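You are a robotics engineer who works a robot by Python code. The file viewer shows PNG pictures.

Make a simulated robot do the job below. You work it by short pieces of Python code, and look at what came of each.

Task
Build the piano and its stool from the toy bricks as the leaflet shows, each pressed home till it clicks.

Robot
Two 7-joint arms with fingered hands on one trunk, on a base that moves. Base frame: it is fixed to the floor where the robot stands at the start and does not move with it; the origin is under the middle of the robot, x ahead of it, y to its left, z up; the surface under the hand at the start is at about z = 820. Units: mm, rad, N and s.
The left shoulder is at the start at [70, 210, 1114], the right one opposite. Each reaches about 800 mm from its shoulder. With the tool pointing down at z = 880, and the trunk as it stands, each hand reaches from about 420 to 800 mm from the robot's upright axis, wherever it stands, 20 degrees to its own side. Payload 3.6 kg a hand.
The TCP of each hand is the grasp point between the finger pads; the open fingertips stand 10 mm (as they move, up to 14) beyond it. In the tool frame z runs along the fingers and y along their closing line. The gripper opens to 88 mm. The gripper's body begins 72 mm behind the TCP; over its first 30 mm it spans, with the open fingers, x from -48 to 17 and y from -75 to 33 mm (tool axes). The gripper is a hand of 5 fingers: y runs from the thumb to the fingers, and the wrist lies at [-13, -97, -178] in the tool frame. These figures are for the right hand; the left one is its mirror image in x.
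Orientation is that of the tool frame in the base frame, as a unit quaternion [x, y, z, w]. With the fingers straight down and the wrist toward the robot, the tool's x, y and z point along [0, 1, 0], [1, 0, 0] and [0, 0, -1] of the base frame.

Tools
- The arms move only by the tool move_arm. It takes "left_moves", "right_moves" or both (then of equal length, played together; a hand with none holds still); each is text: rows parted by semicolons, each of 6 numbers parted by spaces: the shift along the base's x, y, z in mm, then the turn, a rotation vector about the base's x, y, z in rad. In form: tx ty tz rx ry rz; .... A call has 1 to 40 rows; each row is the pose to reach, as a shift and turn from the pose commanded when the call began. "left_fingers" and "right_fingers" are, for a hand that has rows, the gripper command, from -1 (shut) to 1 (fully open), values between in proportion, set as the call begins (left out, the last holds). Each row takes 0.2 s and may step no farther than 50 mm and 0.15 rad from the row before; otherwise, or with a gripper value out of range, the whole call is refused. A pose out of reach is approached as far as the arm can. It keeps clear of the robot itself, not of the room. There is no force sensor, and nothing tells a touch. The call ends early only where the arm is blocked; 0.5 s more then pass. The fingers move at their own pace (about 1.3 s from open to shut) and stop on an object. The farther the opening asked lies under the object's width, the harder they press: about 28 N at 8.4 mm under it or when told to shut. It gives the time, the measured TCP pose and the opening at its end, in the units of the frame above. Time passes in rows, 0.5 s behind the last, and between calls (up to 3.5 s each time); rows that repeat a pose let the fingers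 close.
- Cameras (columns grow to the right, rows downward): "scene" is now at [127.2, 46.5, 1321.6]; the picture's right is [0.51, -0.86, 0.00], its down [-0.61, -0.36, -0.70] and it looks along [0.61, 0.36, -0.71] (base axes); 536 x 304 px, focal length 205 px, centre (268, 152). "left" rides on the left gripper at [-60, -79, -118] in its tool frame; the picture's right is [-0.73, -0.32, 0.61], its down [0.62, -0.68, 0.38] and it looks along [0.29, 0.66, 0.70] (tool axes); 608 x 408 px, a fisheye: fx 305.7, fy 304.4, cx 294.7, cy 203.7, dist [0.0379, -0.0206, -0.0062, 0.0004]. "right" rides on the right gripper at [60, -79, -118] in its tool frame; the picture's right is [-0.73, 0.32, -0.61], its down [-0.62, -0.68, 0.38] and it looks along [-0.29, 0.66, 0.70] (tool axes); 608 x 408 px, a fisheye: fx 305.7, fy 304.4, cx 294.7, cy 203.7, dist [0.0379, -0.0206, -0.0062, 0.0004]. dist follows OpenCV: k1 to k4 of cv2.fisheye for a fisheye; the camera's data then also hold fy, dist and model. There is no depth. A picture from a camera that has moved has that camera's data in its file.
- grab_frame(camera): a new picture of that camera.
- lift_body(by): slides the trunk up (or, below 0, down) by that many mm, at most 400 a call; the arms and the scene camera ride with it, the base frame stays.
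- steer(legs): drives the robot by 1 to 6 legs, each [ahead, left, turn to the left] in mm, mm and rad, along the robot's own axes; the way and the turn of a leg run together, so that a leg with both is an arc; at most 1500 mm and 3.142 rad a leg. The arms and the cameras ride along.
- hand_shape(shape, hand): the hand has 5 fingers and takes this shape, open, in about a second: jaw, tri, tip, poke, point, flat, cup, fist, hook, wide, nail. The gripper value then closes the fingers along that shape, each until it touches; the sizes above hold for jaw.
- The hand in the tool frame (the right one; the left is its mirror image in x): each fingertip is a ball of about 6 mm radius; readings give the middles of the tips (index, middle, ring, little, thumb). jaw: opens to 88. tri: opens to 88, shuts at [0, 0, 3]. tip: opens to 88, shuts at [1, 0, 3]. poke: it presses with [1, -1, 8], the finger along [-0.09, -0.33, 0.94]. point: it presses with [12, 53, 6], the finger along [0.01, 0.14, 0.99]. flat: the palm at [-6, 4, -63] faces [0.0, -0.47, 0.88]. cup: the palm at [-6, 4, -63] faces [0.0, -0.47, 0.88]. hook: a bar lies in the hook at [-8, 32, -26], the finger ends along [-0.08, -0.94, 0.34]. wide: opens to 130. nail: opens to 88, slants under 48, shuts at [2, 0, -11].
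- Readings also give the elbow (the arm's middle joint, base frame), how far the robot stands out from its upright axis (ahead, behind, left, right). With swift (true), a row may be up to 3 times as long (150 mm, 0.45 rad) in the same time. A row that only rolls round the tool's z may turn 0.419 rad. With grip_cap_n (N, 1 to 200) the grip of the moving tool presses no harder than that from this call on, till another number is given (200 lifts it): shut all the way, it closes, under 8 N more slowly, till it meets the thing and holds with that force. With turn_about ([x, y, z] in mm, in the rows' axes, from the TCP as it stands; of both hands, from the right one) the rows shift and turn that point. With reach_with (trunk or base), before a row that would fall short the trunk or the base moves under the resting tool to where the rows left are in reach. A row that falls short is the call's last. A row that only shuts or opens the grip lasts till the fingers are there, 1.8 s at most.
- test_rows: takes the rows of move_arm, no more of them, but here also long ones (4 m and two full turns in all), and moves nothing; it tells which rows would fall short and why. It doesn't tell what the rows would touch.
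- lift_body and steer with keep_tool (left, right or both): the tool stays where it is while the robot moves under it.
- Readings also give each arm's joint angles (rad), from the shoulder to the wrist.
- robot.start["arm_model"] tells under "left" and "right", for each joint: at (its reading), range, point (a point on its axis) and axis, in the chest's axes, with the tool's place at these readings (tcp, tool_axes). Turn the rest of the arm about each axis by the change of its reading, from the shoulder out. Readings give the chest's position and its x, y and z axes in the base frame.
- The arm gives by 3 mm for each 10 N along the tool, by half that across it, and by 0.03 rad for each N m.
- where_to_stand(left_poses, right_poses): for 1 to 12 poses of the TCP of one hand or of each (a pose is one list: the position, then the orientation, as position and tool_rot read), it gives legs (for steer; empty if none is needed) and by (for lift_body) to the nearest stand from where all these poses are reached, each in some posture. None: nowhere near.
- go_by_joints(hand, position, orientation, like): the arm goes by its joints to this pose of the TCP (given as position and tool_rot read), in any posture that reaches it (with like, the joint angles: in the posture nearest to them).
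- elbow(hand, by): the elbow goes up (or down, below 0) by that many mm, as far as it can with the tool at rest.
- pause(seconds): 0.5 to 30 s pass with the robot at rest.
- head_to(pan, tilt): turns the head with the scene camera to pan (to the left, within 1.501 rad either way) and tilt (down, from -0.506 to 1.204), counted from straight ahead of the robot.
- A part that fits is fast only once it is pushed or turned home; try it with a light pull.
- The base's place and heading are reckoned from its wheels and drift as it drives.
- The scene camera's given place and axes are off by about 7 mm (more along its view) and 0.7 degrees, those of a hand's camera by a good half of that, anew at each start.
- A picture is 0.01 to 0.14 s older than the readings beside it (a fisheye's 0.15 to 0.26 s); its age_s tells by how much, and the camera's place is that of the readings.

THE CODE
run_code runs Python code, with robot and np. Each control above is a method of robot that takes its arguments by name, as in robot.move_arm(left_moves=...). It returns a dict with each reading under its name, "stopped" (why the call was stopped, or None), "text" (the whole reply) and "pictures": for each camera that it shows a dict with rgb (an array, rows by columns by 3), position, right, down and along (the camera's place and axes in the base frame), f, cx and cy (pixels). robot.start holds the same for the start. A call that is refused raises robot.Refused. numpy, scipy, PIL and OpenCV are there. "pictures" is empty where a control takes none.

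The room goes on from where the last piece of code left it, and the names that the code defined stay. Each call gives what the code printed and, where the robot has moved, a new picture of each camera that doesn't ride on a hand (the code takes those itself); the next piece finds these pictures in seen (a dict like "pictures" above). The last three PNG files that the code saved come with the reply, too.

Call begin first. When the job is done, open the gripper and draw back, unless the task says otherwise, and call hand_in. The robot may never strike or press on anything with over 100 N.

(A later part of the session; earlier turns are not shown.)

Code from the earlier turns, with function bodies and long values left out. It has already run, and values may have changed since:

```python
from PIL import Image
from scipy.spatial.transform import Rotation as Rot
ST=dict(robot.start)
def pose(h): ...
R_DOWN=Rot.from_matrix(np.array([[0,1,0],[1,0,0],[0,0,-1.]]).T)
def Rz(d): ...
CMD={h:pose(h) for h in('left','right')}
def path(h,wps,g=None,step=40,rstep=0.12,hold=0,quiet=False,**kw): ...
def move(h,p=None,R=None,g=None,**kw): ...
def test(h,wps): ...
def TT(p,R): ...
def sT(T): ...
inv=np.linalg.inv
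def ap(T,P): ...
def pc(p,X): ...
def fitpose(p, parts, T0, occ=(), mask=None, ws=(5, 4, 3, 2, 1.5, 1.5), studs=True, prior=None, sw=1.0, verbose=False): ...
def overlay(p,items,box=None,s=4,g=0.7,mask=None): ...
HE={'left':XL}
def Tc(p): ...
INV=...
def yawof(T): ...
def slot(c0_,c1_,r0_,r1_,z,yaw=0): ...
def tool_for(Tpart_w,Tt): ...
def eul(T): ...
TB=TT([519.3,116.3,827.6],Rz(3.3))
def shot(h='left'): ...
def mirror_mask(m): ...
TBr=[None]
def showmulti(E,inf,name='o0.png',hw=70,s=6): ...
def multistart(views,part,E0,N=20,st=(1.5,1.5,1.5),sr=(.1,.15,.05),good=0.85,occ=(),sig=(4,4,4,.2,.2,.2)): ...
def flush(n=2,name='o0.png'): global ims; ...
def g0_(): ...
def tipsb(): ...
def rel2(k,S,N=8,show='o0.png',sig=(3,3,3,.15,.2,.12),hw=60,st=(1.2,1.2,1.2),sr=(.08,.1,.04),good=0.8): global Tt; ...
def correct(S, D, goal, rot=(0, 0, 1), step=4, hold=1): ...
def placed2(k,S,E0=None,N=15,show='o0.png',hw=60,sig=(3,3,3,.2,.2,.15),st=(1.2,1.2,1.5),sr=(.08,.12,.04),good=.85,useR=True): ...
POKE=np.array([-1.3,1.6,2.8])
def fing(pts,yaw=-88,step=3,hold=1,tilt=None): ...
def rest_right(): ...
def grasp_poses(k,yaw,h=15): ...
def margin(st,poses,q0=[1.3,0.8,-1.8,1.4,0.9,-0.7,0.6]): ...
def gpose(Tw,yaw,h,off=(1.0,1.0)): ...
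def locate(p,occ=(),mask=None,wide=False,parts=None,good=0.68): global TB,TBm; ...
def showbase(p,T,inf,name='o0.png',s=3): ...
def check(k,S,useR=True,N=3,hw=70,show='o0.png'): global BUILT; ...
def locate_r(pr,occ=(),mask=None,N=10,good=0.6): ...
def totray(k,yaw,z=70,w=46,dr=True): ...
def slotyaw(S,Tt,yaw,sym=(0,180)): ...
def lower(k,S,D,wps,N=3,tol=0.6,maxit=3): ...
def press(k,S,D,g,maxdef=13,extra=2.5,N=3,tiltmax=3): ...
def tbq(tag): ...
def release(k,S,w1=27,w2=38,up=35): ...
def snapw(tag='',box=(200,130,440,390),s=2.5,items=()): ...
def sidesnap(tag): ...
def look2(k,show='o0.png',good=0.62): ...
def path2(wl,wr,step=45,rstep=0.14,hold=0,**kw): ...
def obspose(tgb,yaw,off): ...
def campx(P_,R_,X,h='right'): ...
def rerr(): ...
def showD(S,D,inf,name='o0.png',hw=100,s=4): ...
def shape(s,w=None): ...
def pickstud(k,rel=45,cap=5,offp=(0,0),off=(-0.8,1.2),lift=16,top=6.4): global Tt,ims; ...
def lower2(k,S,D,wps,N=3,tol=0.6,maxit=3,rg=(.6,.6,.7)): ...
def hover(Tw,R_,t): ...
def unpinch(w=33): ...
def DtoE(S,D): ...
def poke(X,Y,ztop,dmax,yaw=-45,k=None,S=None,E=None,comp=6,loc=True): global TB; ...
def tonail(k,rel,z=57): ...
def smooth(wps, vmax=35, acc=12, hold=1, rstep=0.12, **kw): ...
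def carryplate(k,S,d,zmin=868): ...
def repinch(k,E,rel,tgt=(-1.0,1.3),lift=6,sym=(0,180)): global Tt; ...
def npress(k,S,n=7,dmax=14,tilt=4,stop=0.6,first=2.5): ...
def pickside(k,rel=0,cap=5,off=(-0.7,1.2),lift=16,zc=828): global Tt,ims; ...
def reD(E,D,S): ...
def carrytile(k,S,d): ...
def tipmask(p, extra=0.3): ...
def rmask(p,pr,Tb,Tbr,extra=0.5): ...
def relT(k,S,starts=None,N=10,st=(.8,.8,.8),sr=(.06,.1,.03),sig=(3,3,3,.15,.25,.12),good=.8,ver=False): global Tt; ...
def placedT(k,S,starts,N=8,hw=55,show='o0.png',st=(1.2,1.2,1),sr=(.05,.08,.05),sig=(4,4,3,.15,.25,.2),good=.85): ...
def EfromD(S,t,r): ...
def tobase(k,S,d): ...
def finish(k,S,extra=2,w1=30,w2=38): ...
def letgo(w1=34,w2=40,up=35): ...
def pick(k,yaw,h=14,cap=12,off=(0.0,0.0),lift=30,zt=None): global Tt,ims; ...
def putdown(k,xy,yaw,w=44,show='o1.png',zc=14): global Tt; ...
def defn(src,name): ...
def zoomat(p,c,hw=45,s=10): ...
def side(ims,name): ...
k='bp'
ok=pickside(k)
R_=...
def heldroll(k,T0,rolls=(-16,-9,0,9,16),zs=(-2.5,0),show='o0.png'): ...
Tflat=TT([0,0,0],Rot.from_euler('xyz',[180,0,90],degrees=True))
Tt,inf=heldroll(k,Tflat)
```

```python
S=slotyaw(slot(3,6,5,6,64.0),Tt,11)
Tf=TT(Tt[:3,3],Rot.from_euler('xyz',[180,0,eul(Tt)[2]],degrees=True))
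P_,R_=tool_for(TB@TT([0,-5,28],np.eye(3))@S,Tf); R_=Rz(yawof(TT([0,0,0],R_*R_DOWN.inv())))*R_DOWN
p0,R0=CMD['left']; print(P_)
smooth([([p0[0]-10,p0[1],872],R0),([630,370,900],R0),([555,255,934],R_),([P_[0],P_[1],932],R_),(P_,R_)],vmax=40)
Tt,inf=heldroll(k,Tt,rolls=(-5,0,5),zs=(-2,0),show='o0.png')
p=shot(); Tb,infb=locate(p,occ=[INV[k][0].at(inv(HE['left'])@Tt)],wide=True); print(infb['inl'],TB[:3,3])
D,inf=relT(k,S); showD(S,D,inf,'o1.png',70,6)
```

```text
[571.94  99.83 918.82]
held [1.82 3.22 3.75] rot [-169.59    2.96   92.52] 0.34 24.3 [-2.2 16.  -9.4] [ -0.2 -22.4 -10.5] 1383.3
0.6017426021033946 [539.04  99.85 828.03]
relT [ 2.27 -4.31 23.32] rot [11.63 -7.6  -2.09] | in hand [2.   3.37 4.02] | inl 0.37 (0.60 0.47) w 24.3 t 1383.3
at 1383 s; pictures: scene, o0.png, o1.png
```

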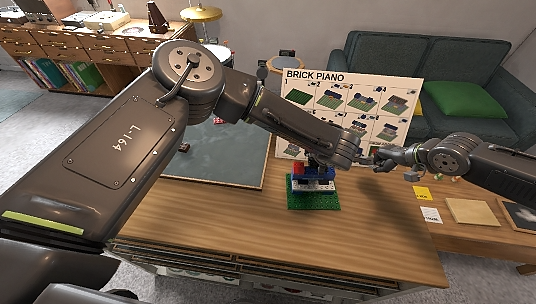

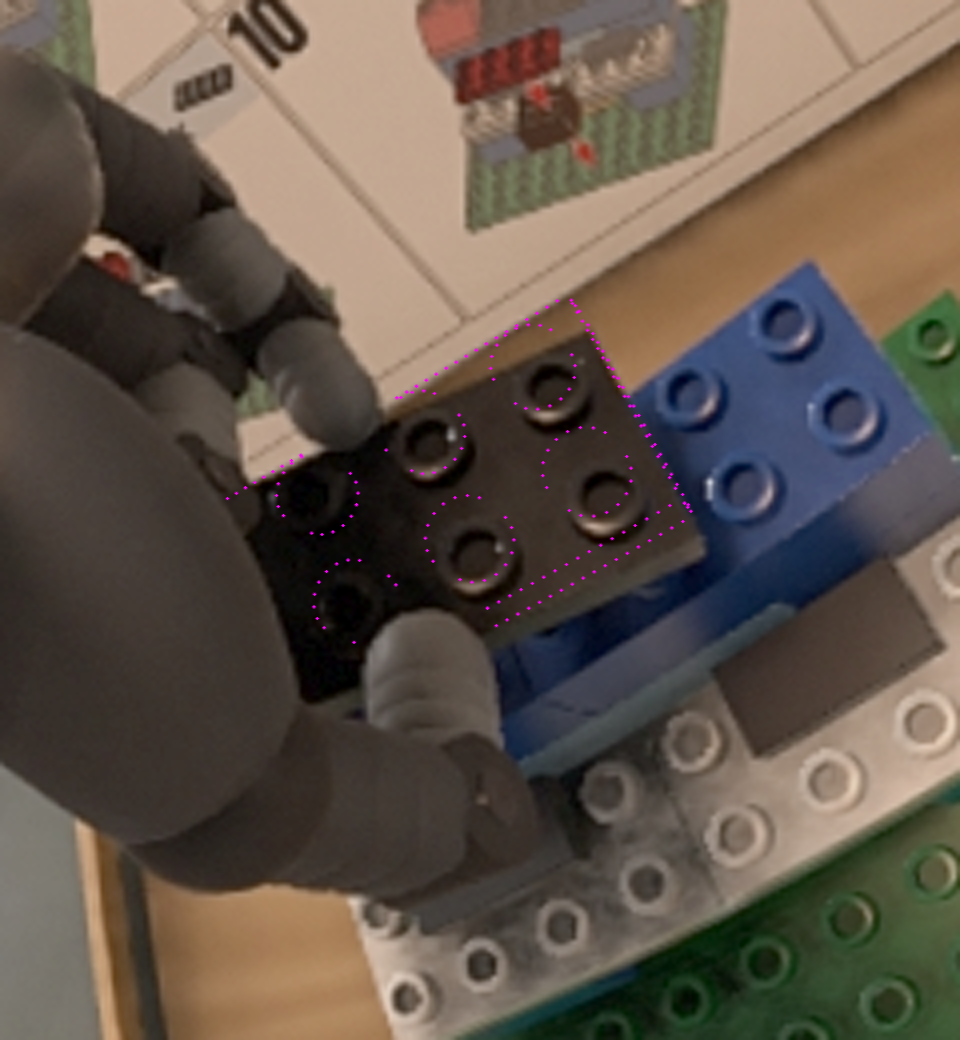

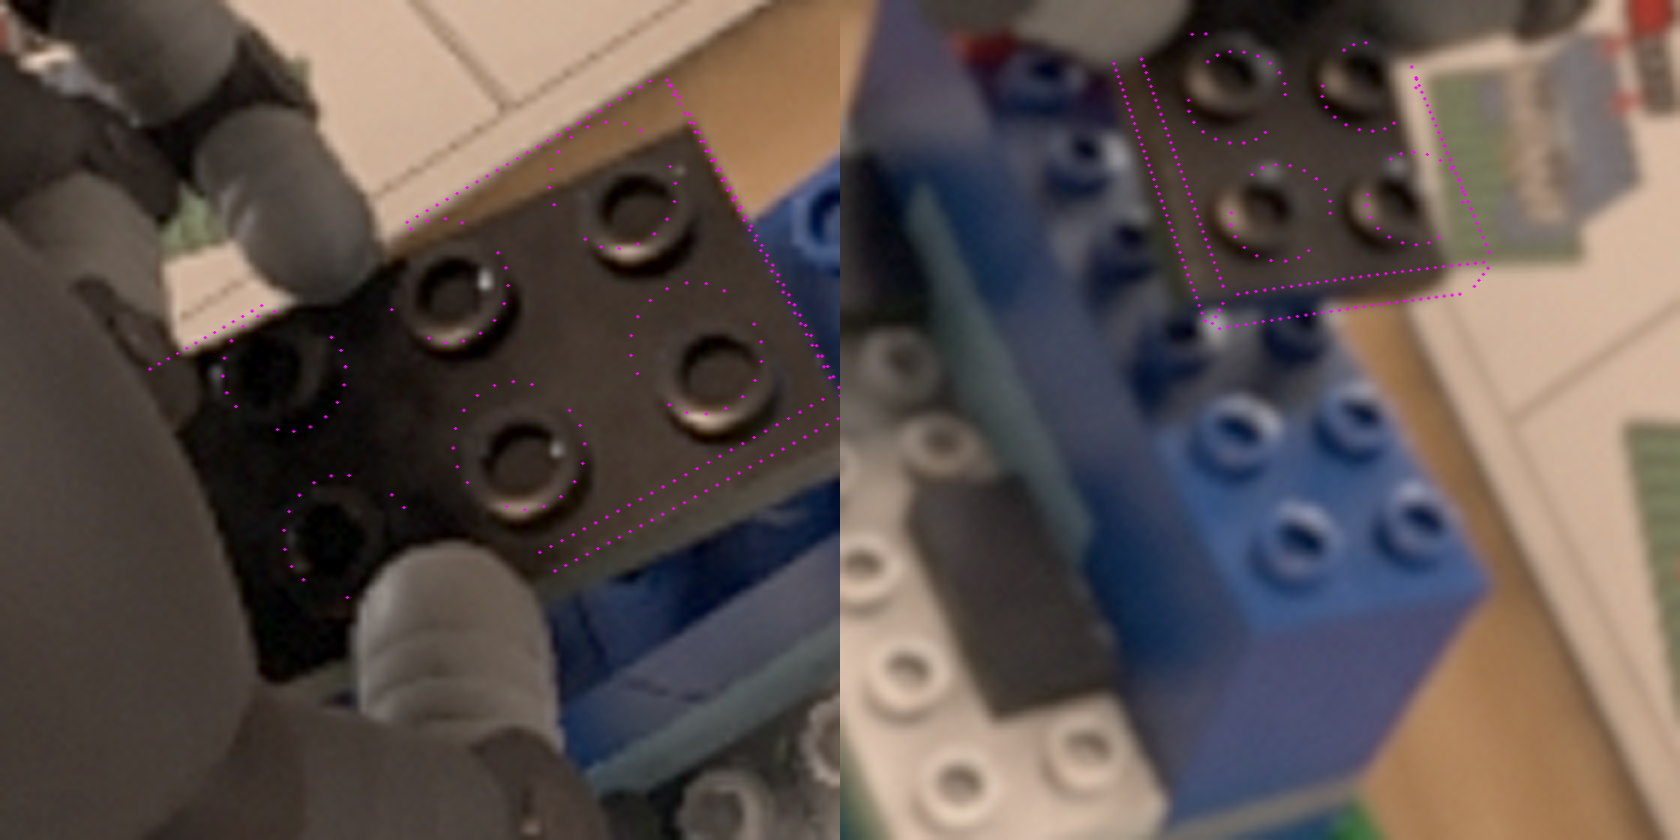

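```python
def relwide(k,S,Tbase,pitches=(-24,-16,-8,0,8,16,24),rolls=(0,8,-8),N=2,show='o1.png',pos=(0,-0.5,-2)):
    global Tt
    p=shot(); pr=shot('right'); part=INV[k][0]
    Tb,infb=locate(p,occ=[part.at(inv(HE['left'])@Tt)]); E0=inv(Tb)@inv(HE['left'])@Tt
    Tbr,infr=locate_r(pr,occ=[part.at(inv(Tc(pr))@TBr[0]@TB@E0)])
    V=[(p,Tb,tipmask(p),1)]+([(pr,Tbr,rmask(p,pr,Tb,Tbr),0.6)] if infr['inl']>0.4 else [])
    res=[]
    for b in pitches:
        for a in rolls:
            T1=TT(pos,Rot.from_rotvec(np.radians([a,b,0])).as_matrix()@Tbase[:3,:3]); E1=inv(Tb)@inv(HE['left'])@T1
            try: E,inf=multistart(V,part,E1,N=N,sig=(3,3,3,.15,.2,.12),st=(.8,.8,.8),sr=(.04,.04,.03),good=.8,occ=[])
            except Exception: continue
            res.append((inf['inl'],b,a,E,inf))
    res.sort(key=lambda r:-r[0]); _,b,a,E,inf=res[0]; print([(round(r[0],2),r[1],r[2]) for r in res[:5]])
    Tt=HE['left']@Tb@E; Db=TT([0,0,0],S[:3,:3])@inv(S)@E@TT([0,0,0],S[:3,:3].T)
    print('relW',Db[:3,3],'rot',eul(Db),'| in hand',sT(Tt),'| inl %.2f (%.2f %.2f) w %.1f'%(inf['inl'],infb['inl'],infr['inl'],ST['left_grip_width']),'t',ST['clock'])
    if show: showmulti(E,inf,show,hw=70,s=6)
    return Db,inf
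D,inf=relwide(k,S,Tflat)
```

```text
[(0.67, 24, 0), (0.43, 24, 8), (0.41, 24, -8), (0.36, 8, 8), (0.35, 8, 0)]
relW [-2.35 -4.6  27.46] rot [21.3  -2.38 -1.18] | in hand [ 1.84 -1.2  -0.21] rot [-158.78    1.5    92.93] | inl 0.67 (0.61 0.46) w 24.3 t 1383.3
at 1383 s; pictures: o1.png
```

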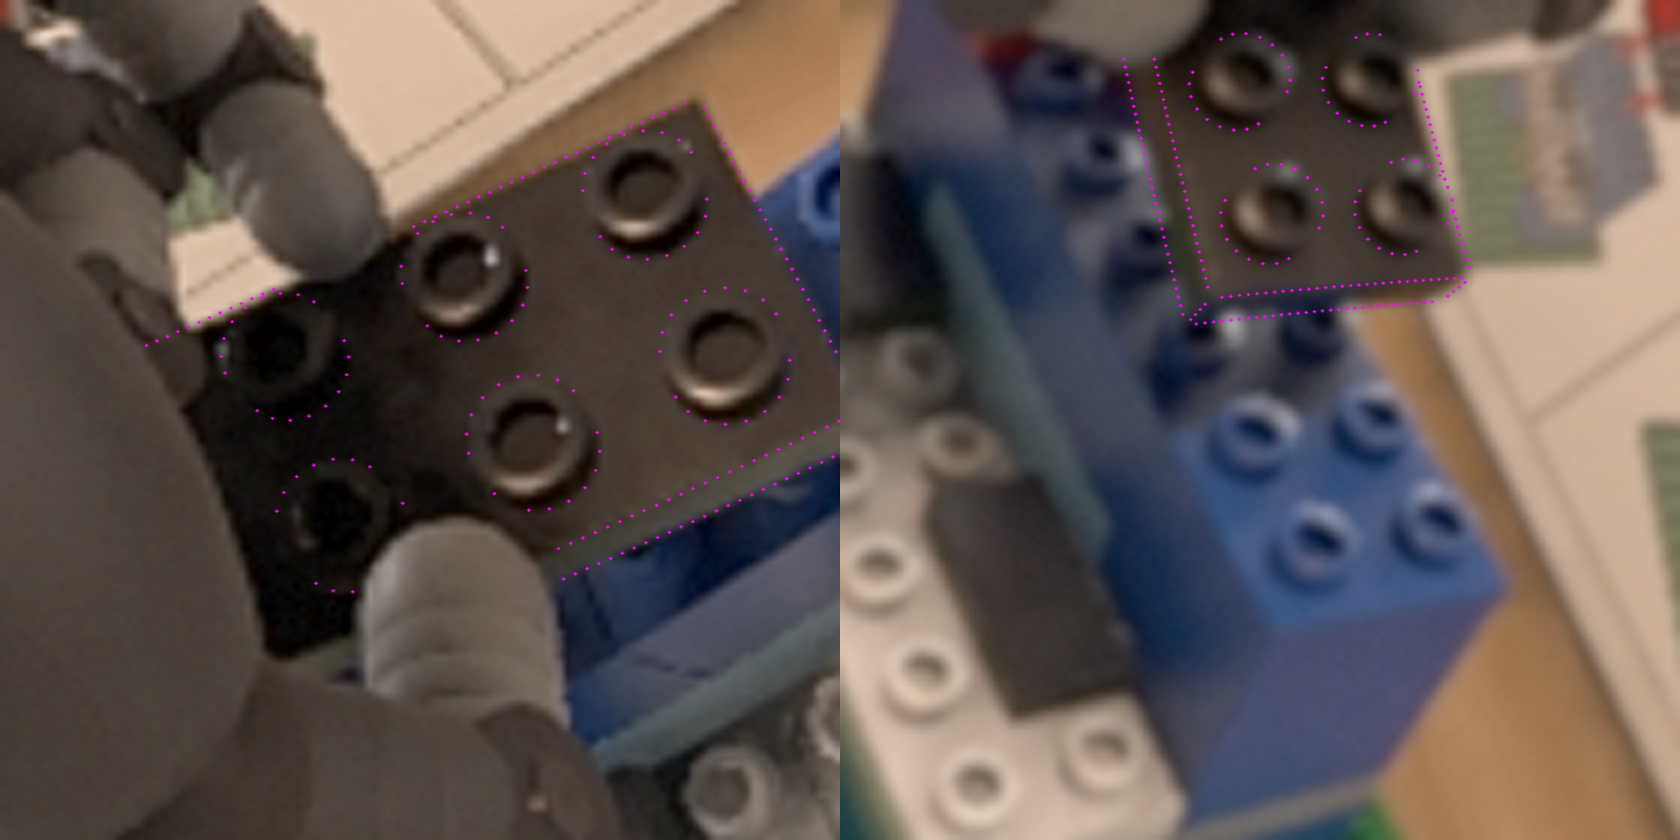

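```python
def nudge(D,goal,step=4,drot=None):
    d=np.array(goal,float)-D[:3,3]; R_=CMD['left'][1]
    global Tt
    move('left',CMD['left'][0]+TB[:3,:3]@d,R_ if drot is None else Rot.from_rotvec(TB[:3,:3]@np.radians(drot))*R_,step=step,hold=1,quiet=True)
nudge(D,(0,-2,18),step=5,drot=[0,0,1.0])
D,inf=relwide(k,S,Tt,pitches=(-6,0,6),rolls=(0,),pos=Tt[:3,3],N=3)
if inf['inl']>0.55:
    nudge(D,(0,-1.5,10),step=3)
    D,inf=relwide(k,S,Tt,pitches=(-18,-12,-6,0,6),rolls=(0,),pos=Tt[:3,3],N=3)
```

```text
[(0.63, 6, 0), (0.62, 0, 0), (0.62, -6, 0)]
relW [ 0.51 -2.14 18.88] rot [20.64 -2.69 -0.9 ] | in hand [ 1.96 -0.77  0.43] rot [-159.56    1.89   93.31] | inl 0.63 (0.62 0.46) w 24.3 t 1384.3
[(0.65, -12, 0), (0.65, -6, 0), (0.41, -18, 0), (0.35, 0, 0), (0.31, 6, 0)]
relW [-0.07 -2.01  9.04] rot [ 8.54 -2.35 -1.99] | in hand [ 0.83 -0.86  0.26] rot [-171.79    1.65   94.71] | inl 0.65 (0.64 0.45) w 24.2 t 1385.4
at 1385 s; pictures: scene, o1.png
```

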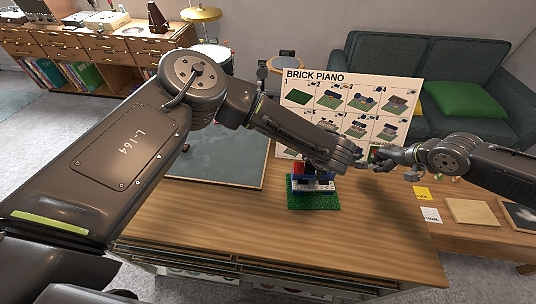

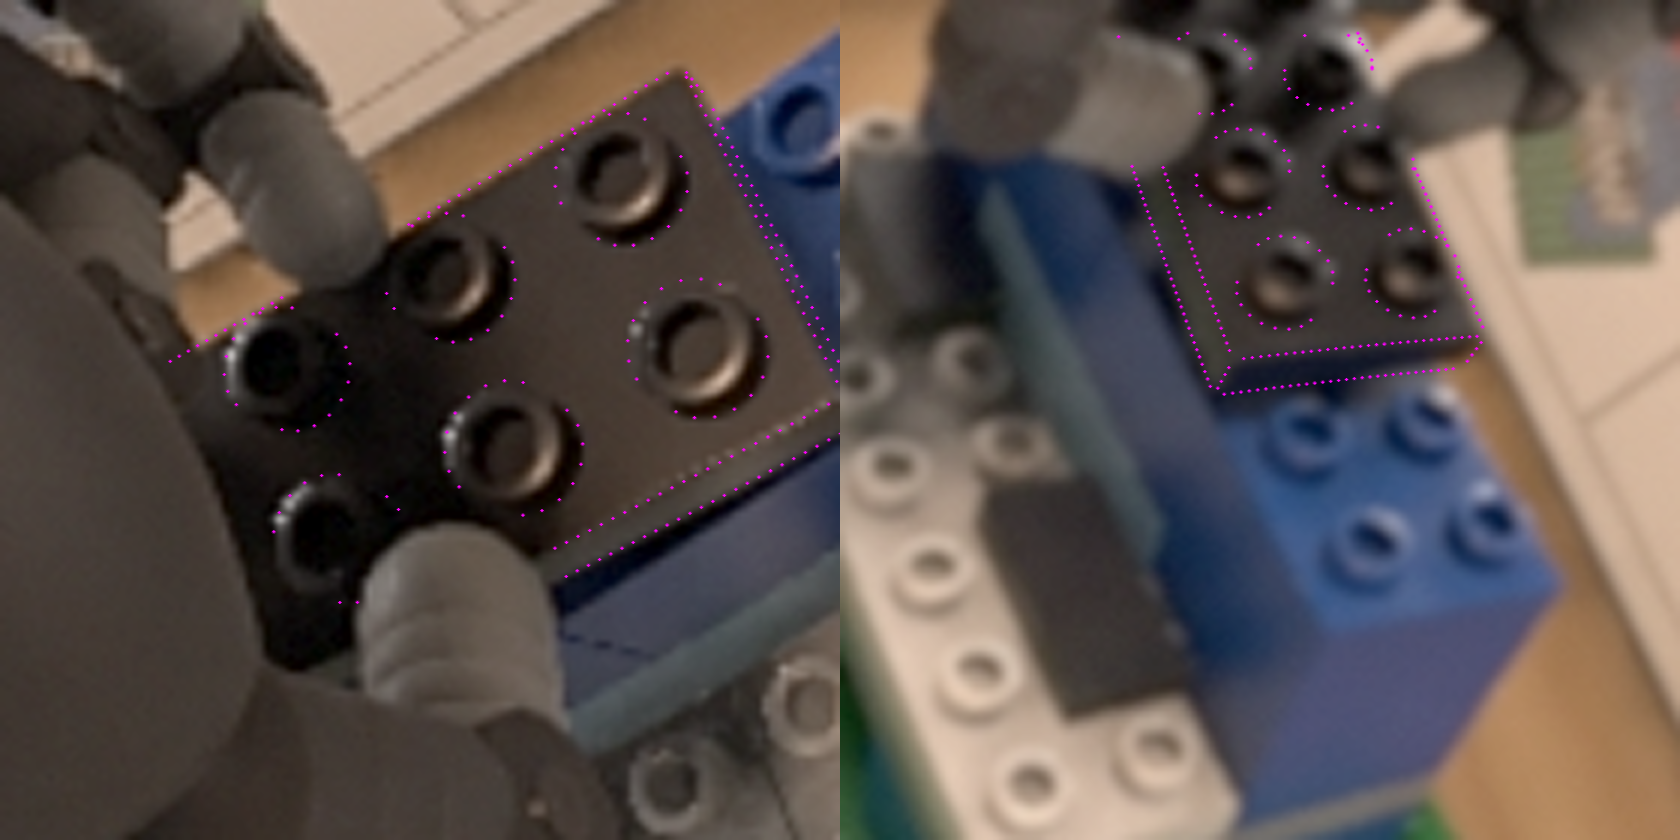

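```python
nudge(D,(0.1,-0.9,5.4),step=2,drot=[0,0,1.8])
D,inf=relwide(k,S,Tt,pitches=(-9,-5,0),rolls=(0,),pos=Tt[:3,3],N=3)
print(pose('left')[0]-CMD['left'][0])
```

```text
[(0.62, 0, 0), (0.62, -5, 0), (0.38, -9, 0)]
relW [ 0.67 -1.51  6.42] rot [ 7.79 -2.53 -0.96] | in hand [ 0.9  -0.65  0.58] rot [-172.54    1.92   95.01] | inl 0.62 (0.62 0.45) w 24.1 t 1386.1
[-2.68  1.63  0.51]
at 1386 s; pictures: scene, o1.png
```

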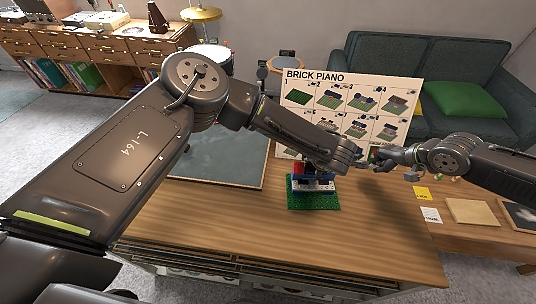

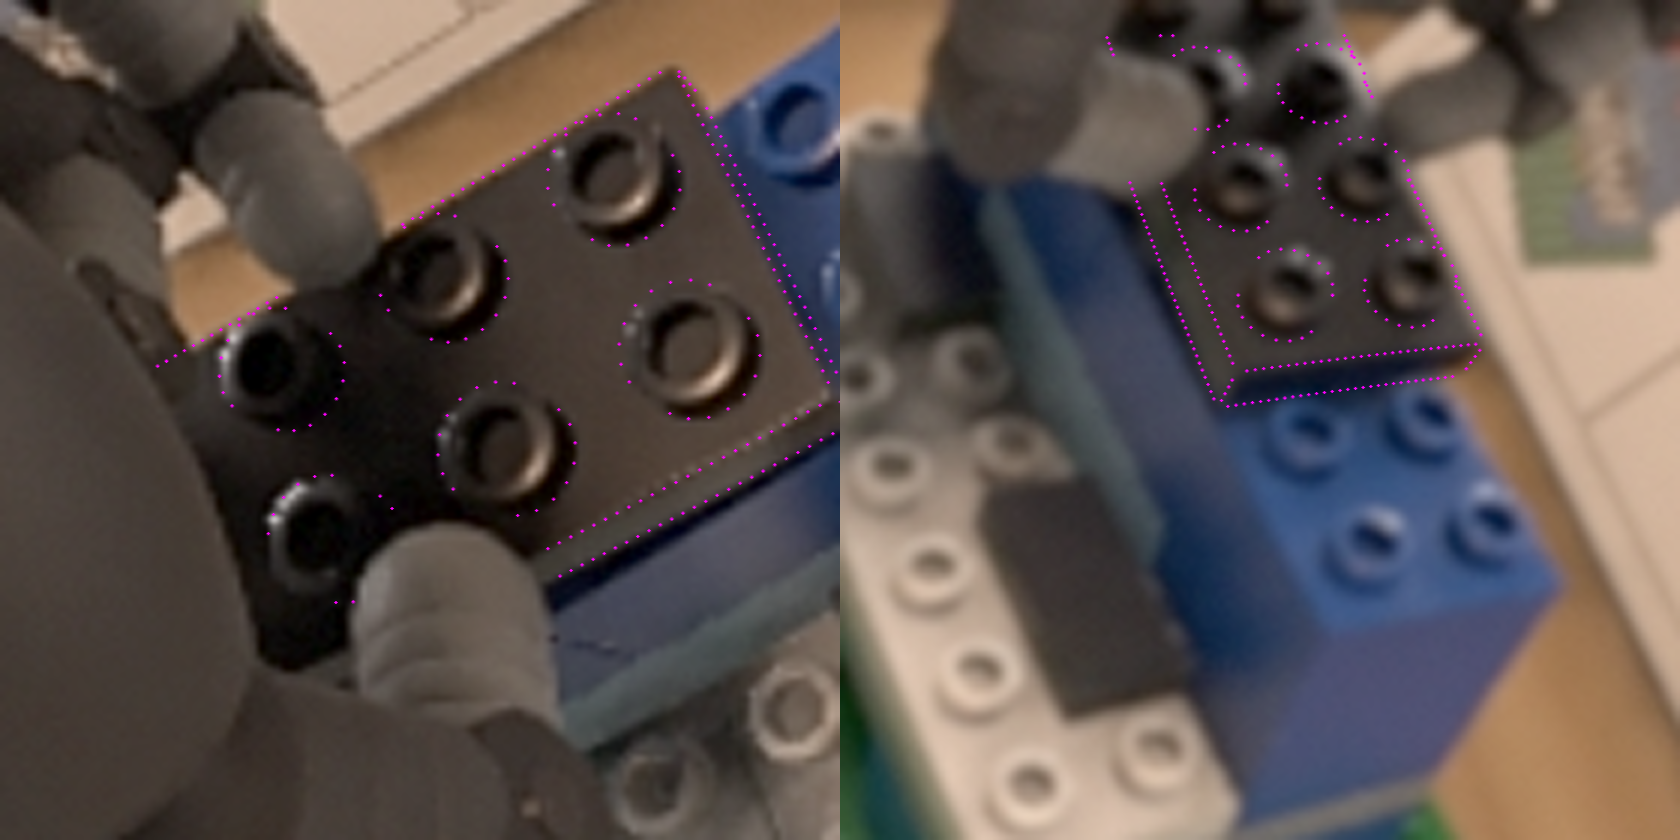

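```python
nudge(D,(0.2,-0.4,3.8),step=1.5,drot=[0,0,0.8])
D,inf=relwide(k,S,Tt,pitches=(-8,-4,0),rolls=(0,),pos=Tt[:3,3],N=3)
print(pose('left')[0]-CMD['left'][0])
```

```text
[(0.66, 0, 0), (0.66, -4, 0), (0.66, -8, 0)]
relW [ 0.23 -1.6   4.86] rot [ 3.51 -2.36  0.43] | in hand [ 0.22 -0.69  0.2 ] rot [-176.75    1.74   94.42] | inl 0.66 (0.60 0.46) w 24.8 t 1386.7
[-2.08  2.15  0.83]
at 1387 s; pictures: scene, o1.png
```

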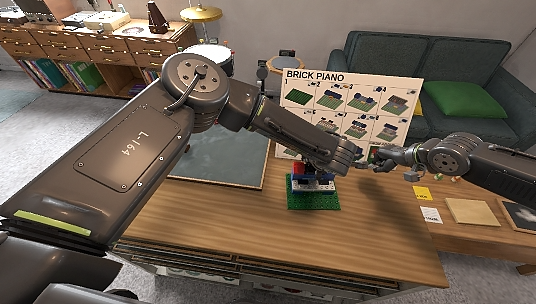

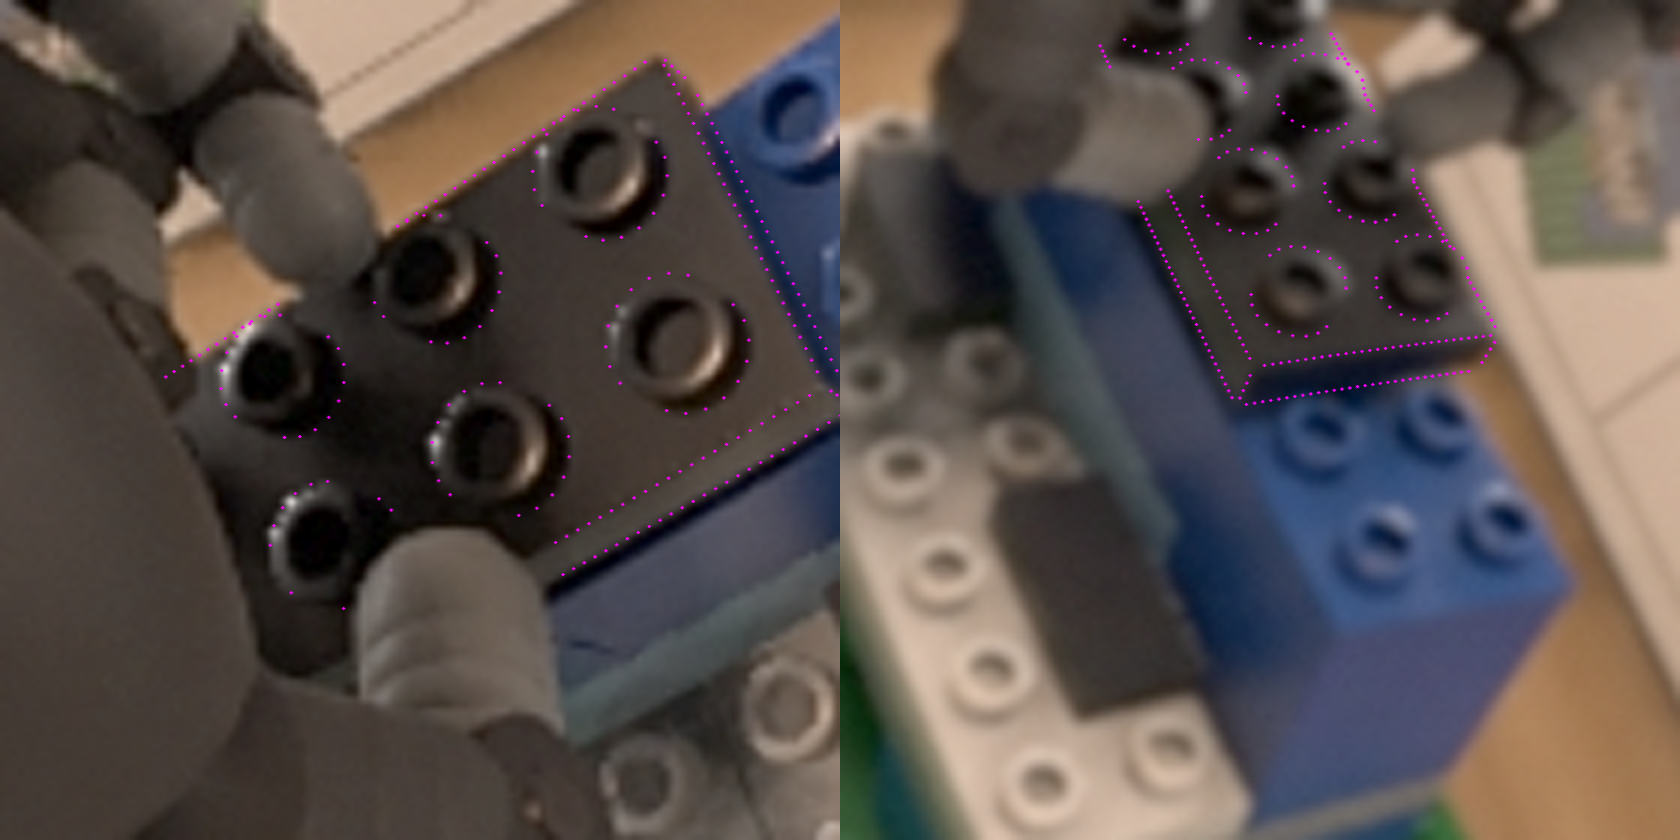

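```python
nudge(D,(0.2,0.0,4.7),step=1.0,drot=[0,0,-0.3])
D,inf=relwide(k,S,Tt,pitches=(-4,0),rolls=(0,),pos=Tt[:3,3],N=3)
print(pose('left')[0]-CMD['left'][0])
```

```text
[(0.67, 0, 0), (0.67, -4, 0)]
relW [-0.21 -1.    4.02] rot [ 1.21 -2.09  0.93] | in hand [-0.14 -0.78  0.19] rot [-178.93    1.52   94.34] | inl 0.67 (0.63 0.45) w 24.7 t 1387.5
[-2.23  1.59  2.59]
at 1388 s; pictures: scene, o1.png
```

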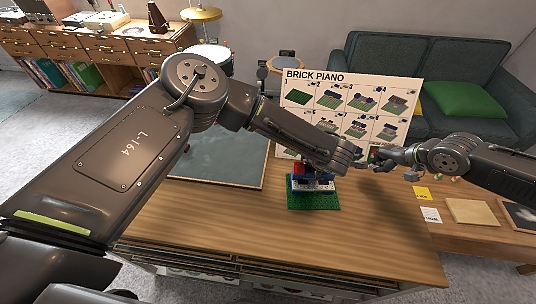

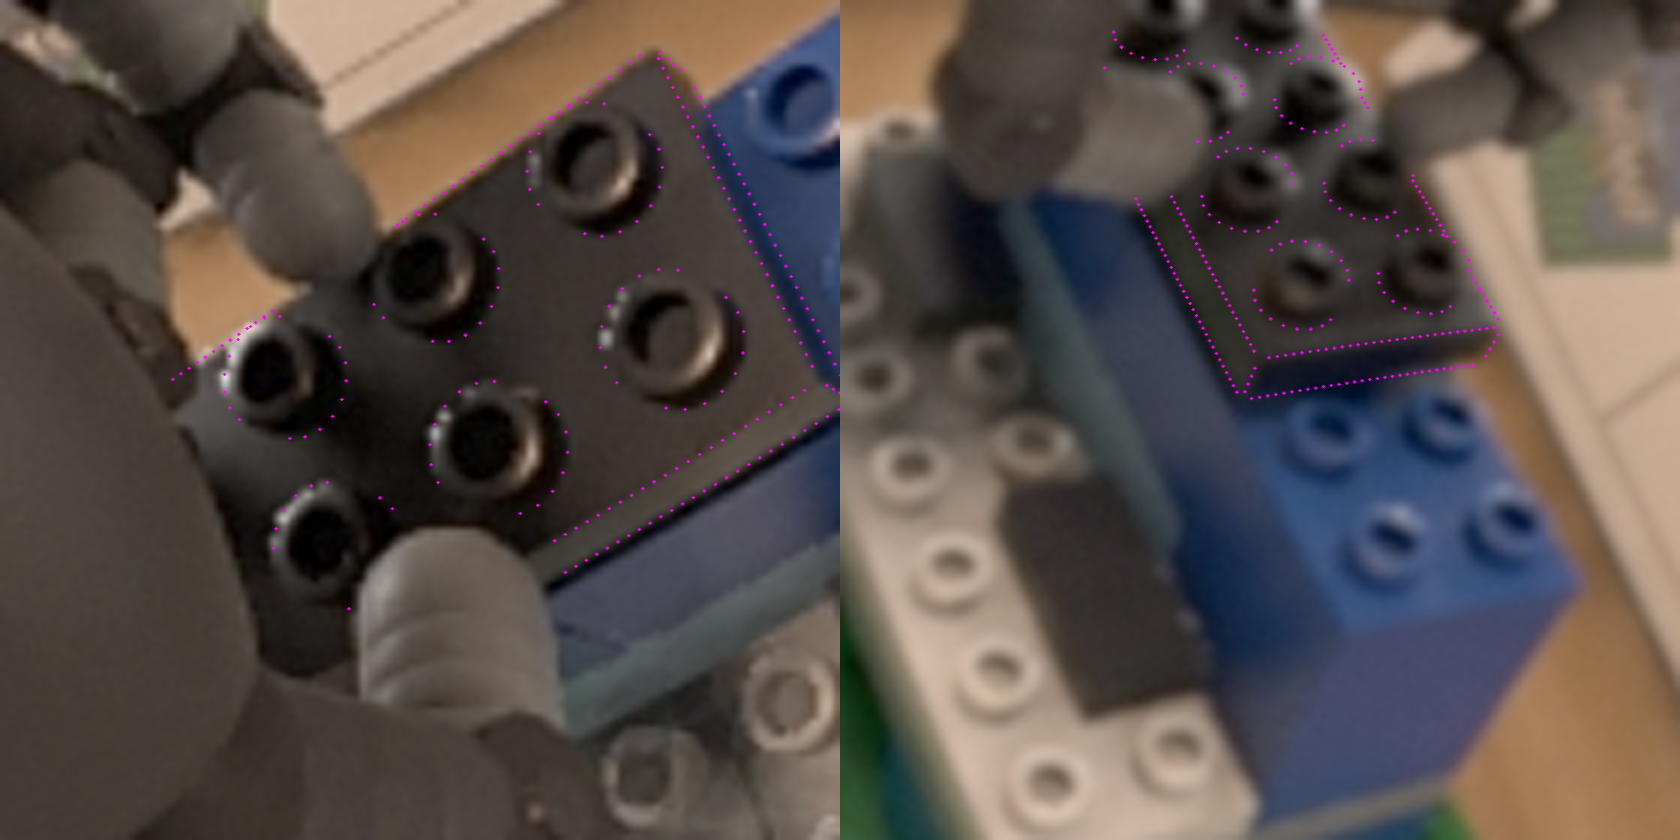

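```python
nudge(D,(0.2,0.1,5.2),step=1.0,drot=[0,0,-0.7])
D,inf=relwide(k,S,Tt,pitches=(-1,1),rolls=(0,),pos=Tt[:3,3],N=3,show=None)
print(pose('left')[0]-CMD['left'][0])
nudge(D,(0.2,0.1,3.2),step=1.0,drot=[0,0,-0.5*eul(D)[2]])
D,inf=relwide(k,S,Tt,pitches=(-1,1),rolls=(0,),pos=Tt[:3,3],N=3)
print(pose('left')[0]-CMD['left'][0])
```

```text
[(0.65, 1, 0), (0.65, -1, 0)]
relW [0.62 0.58 3.24] rot [ 1.78 -2.08  0.02] | in hand [0.44 0.09 0.78] rot [-178.36    1.6    94.57] | inl 0.65 (0.66 0.46) w 23.4 t 1388.2
[-3.54  1.23  1.61]
[(0.66, -1, 0), (0.65, 1, 0)]
relW [0.63 0.52 3.63] rot [ 2.51 -1.96 -0.06] | in hand [0.57 0.12 0.89] rot [-177.63    1.46   94.08] | inl 0.66 (0.66 0.46) w 23.4 t 1388.7
[-3.12  1.88  1.75]
at 1389 s; pictures: scene, o1.png
```

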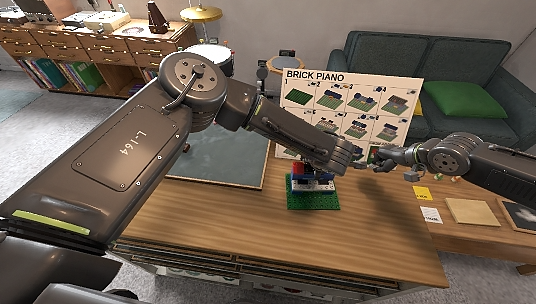

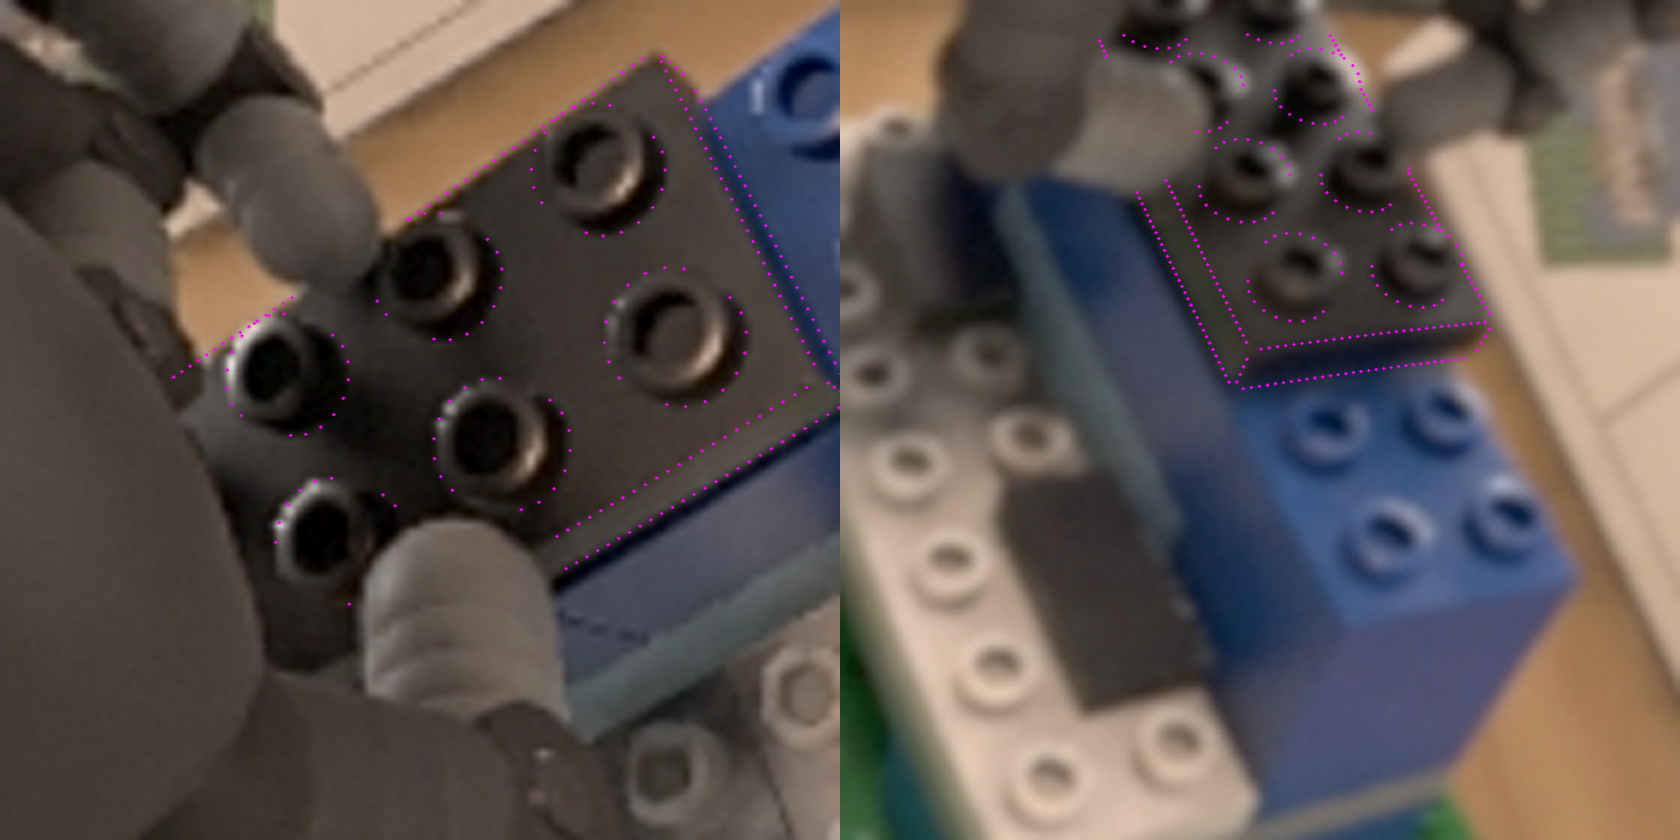

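```python
nudge(D,(0.3,0.2,D[2,3]-2.2),step=1.0)
D,inf=relwide(k,S,Tt,pitches=(-3,0),rolls=(0,),pos=Tt[:3,3],N=3,show=None)
print(pose('left')[0]-CMD['left'][0])
E=DtoE(S,D) if 'DtoE' in globals() else None
```

```text
[(0.66, 0, 0), (0.63, -3, 0)]
relW [0.45 0.43 3.37] rot [ 1.65 -1.65 -0.03] | in hand [0.39 0.07 0.55] rot [-178.41    1.14   94.07] | inl 0.66 (0.67 0.46) w 23.8 t 1389.6
[-1.64  1.47  0.85]
at 1390 s; pictures: scene
```

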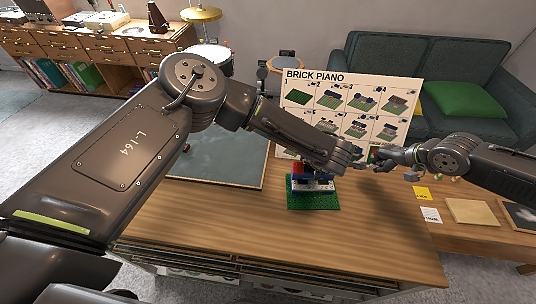

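```python
for i in range(2):
    move('left',CMD['left'][0]-[0,0,1.3],step=1,hold=1,quiet=True)
    D,inf=relwide(k,S,Tt,pitches=(-2,0),rolls=(0,),pos=Tt[:3,3],N=3)
    df=(pose('left')[0]-CMD['left'][0]); print(df)
    if df[2]>2.5: break
```

```text
[(0.64, -2, 0), (0.59, 0, 0)]
relW [0.63 0.51 2.55] rot [ 0.43 -1.45  0.01] | in hand [0.3  0.37 0.59] rot [-179.59    0.9    94.05] | inl 0.64 (0.66 0.46) w 24.2 t 1390.4
[-1.74  1.47  1.65]
[(0.62, 0, 0), (0.57, -2, 0)]
relW [0.54 0.5  2.45] rot [ 0.23 -1.13  0.09] | in hand [0.26 0.39 0.15] rot [-179.77    0.51   94.03] | inl 0.62 (0.65 0.46) w 24.5 t 1391.3
[-2.24  2.97  4.05]
at 1391 s; pictures: scene, o1.png
```

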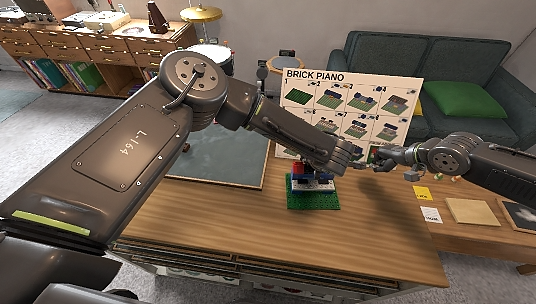

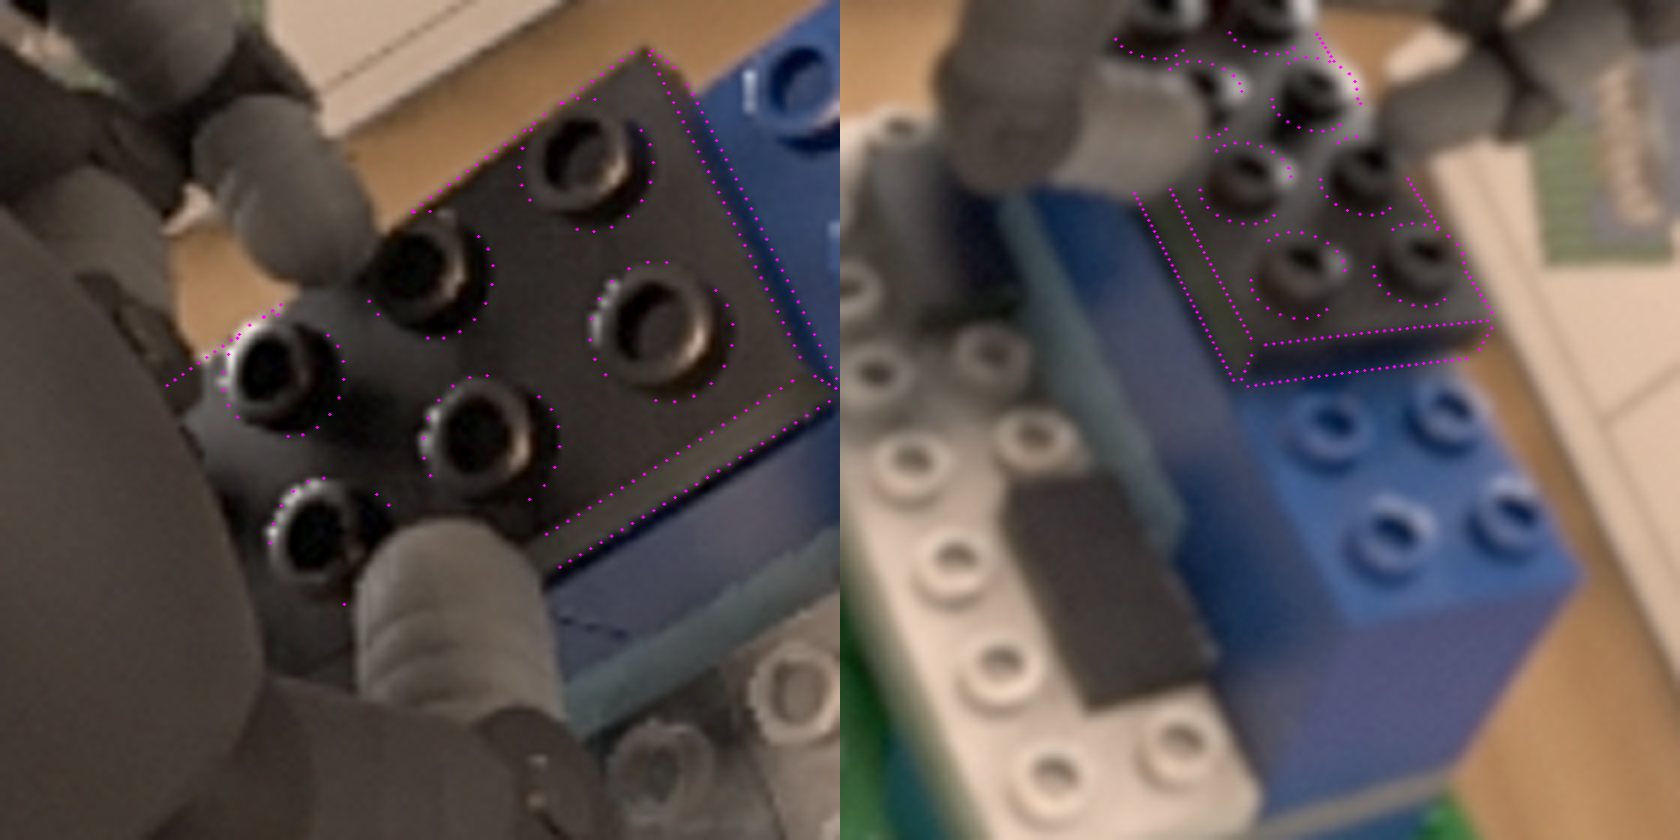

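```python
letgo(w1=36,w2=42,up=40)
E=placedT(k,S,[DtoE(S,D)],N=6,hw=60)
```

```text
placed bp [0.09 0.35 3.6 ] rot [ 1.88 -0.03  0.22] inl 0.76 (0.66, 0.47) TB [542.62 101.44 826.99] 11.0
at 1396 s; pictures: scene, o0.png
```

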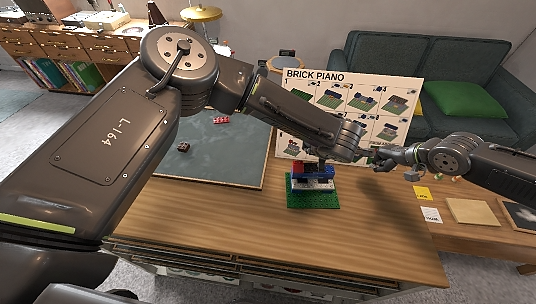

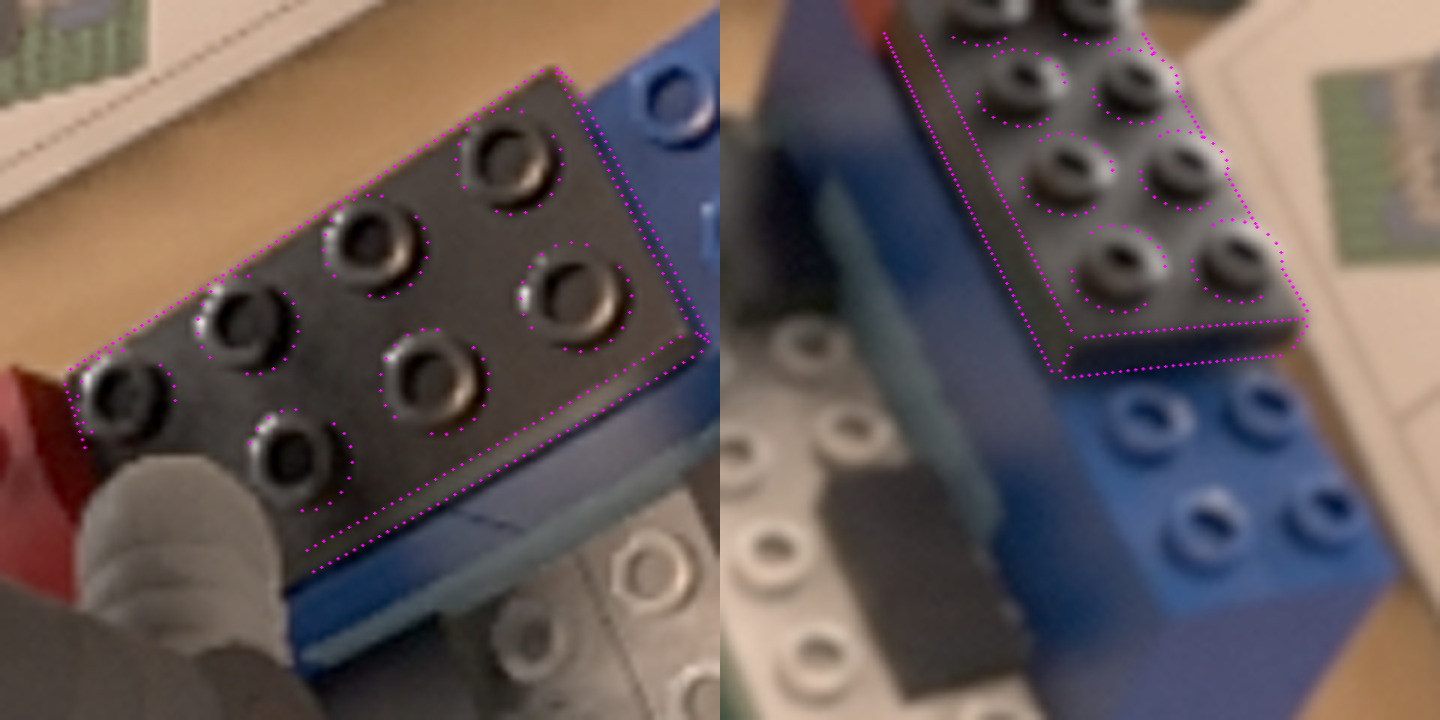

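```python
p0,R0=CMD['left']
Rq=Rot.from_matrix(TB[:3,:3])*Rz(-90)*R_DOWN
path('left',[([p0[0]-10,p0[1]+10,965],R0,20)],hold=1,quiet=True)
shape('poke'); print(ST['left_fingertips'],POKE, ST['left_grip_width'])
tp=ap(TB,np.array([32,0,70.4+45]))-Rq.apply(POKE)
print(test('left',[(tp,Rq),(tp-[0,0,60],Rq)]).split('\n')[0])
path('left',[(tp,Rq,20)],hold=1,quiet=True)
pr=shot('right'); p=shot(); side([Image.fromarray(p['rgb']).resize((912,612)),Image.fromarray(pr['rgb']).resize((912,612))],'o0.png')
```

```text
[[-1.9, 0.1, 2.7], [7.9, -3.7, -40.1], [20.9, -6.3, -46.2], [31.0, -6.2, -51.7], [-4.5, -3.3, -34.7]] [-1.3  1.6  2.8] 0.1
every row is in reach
at 1403 s; pictures: scene, o0.png
```

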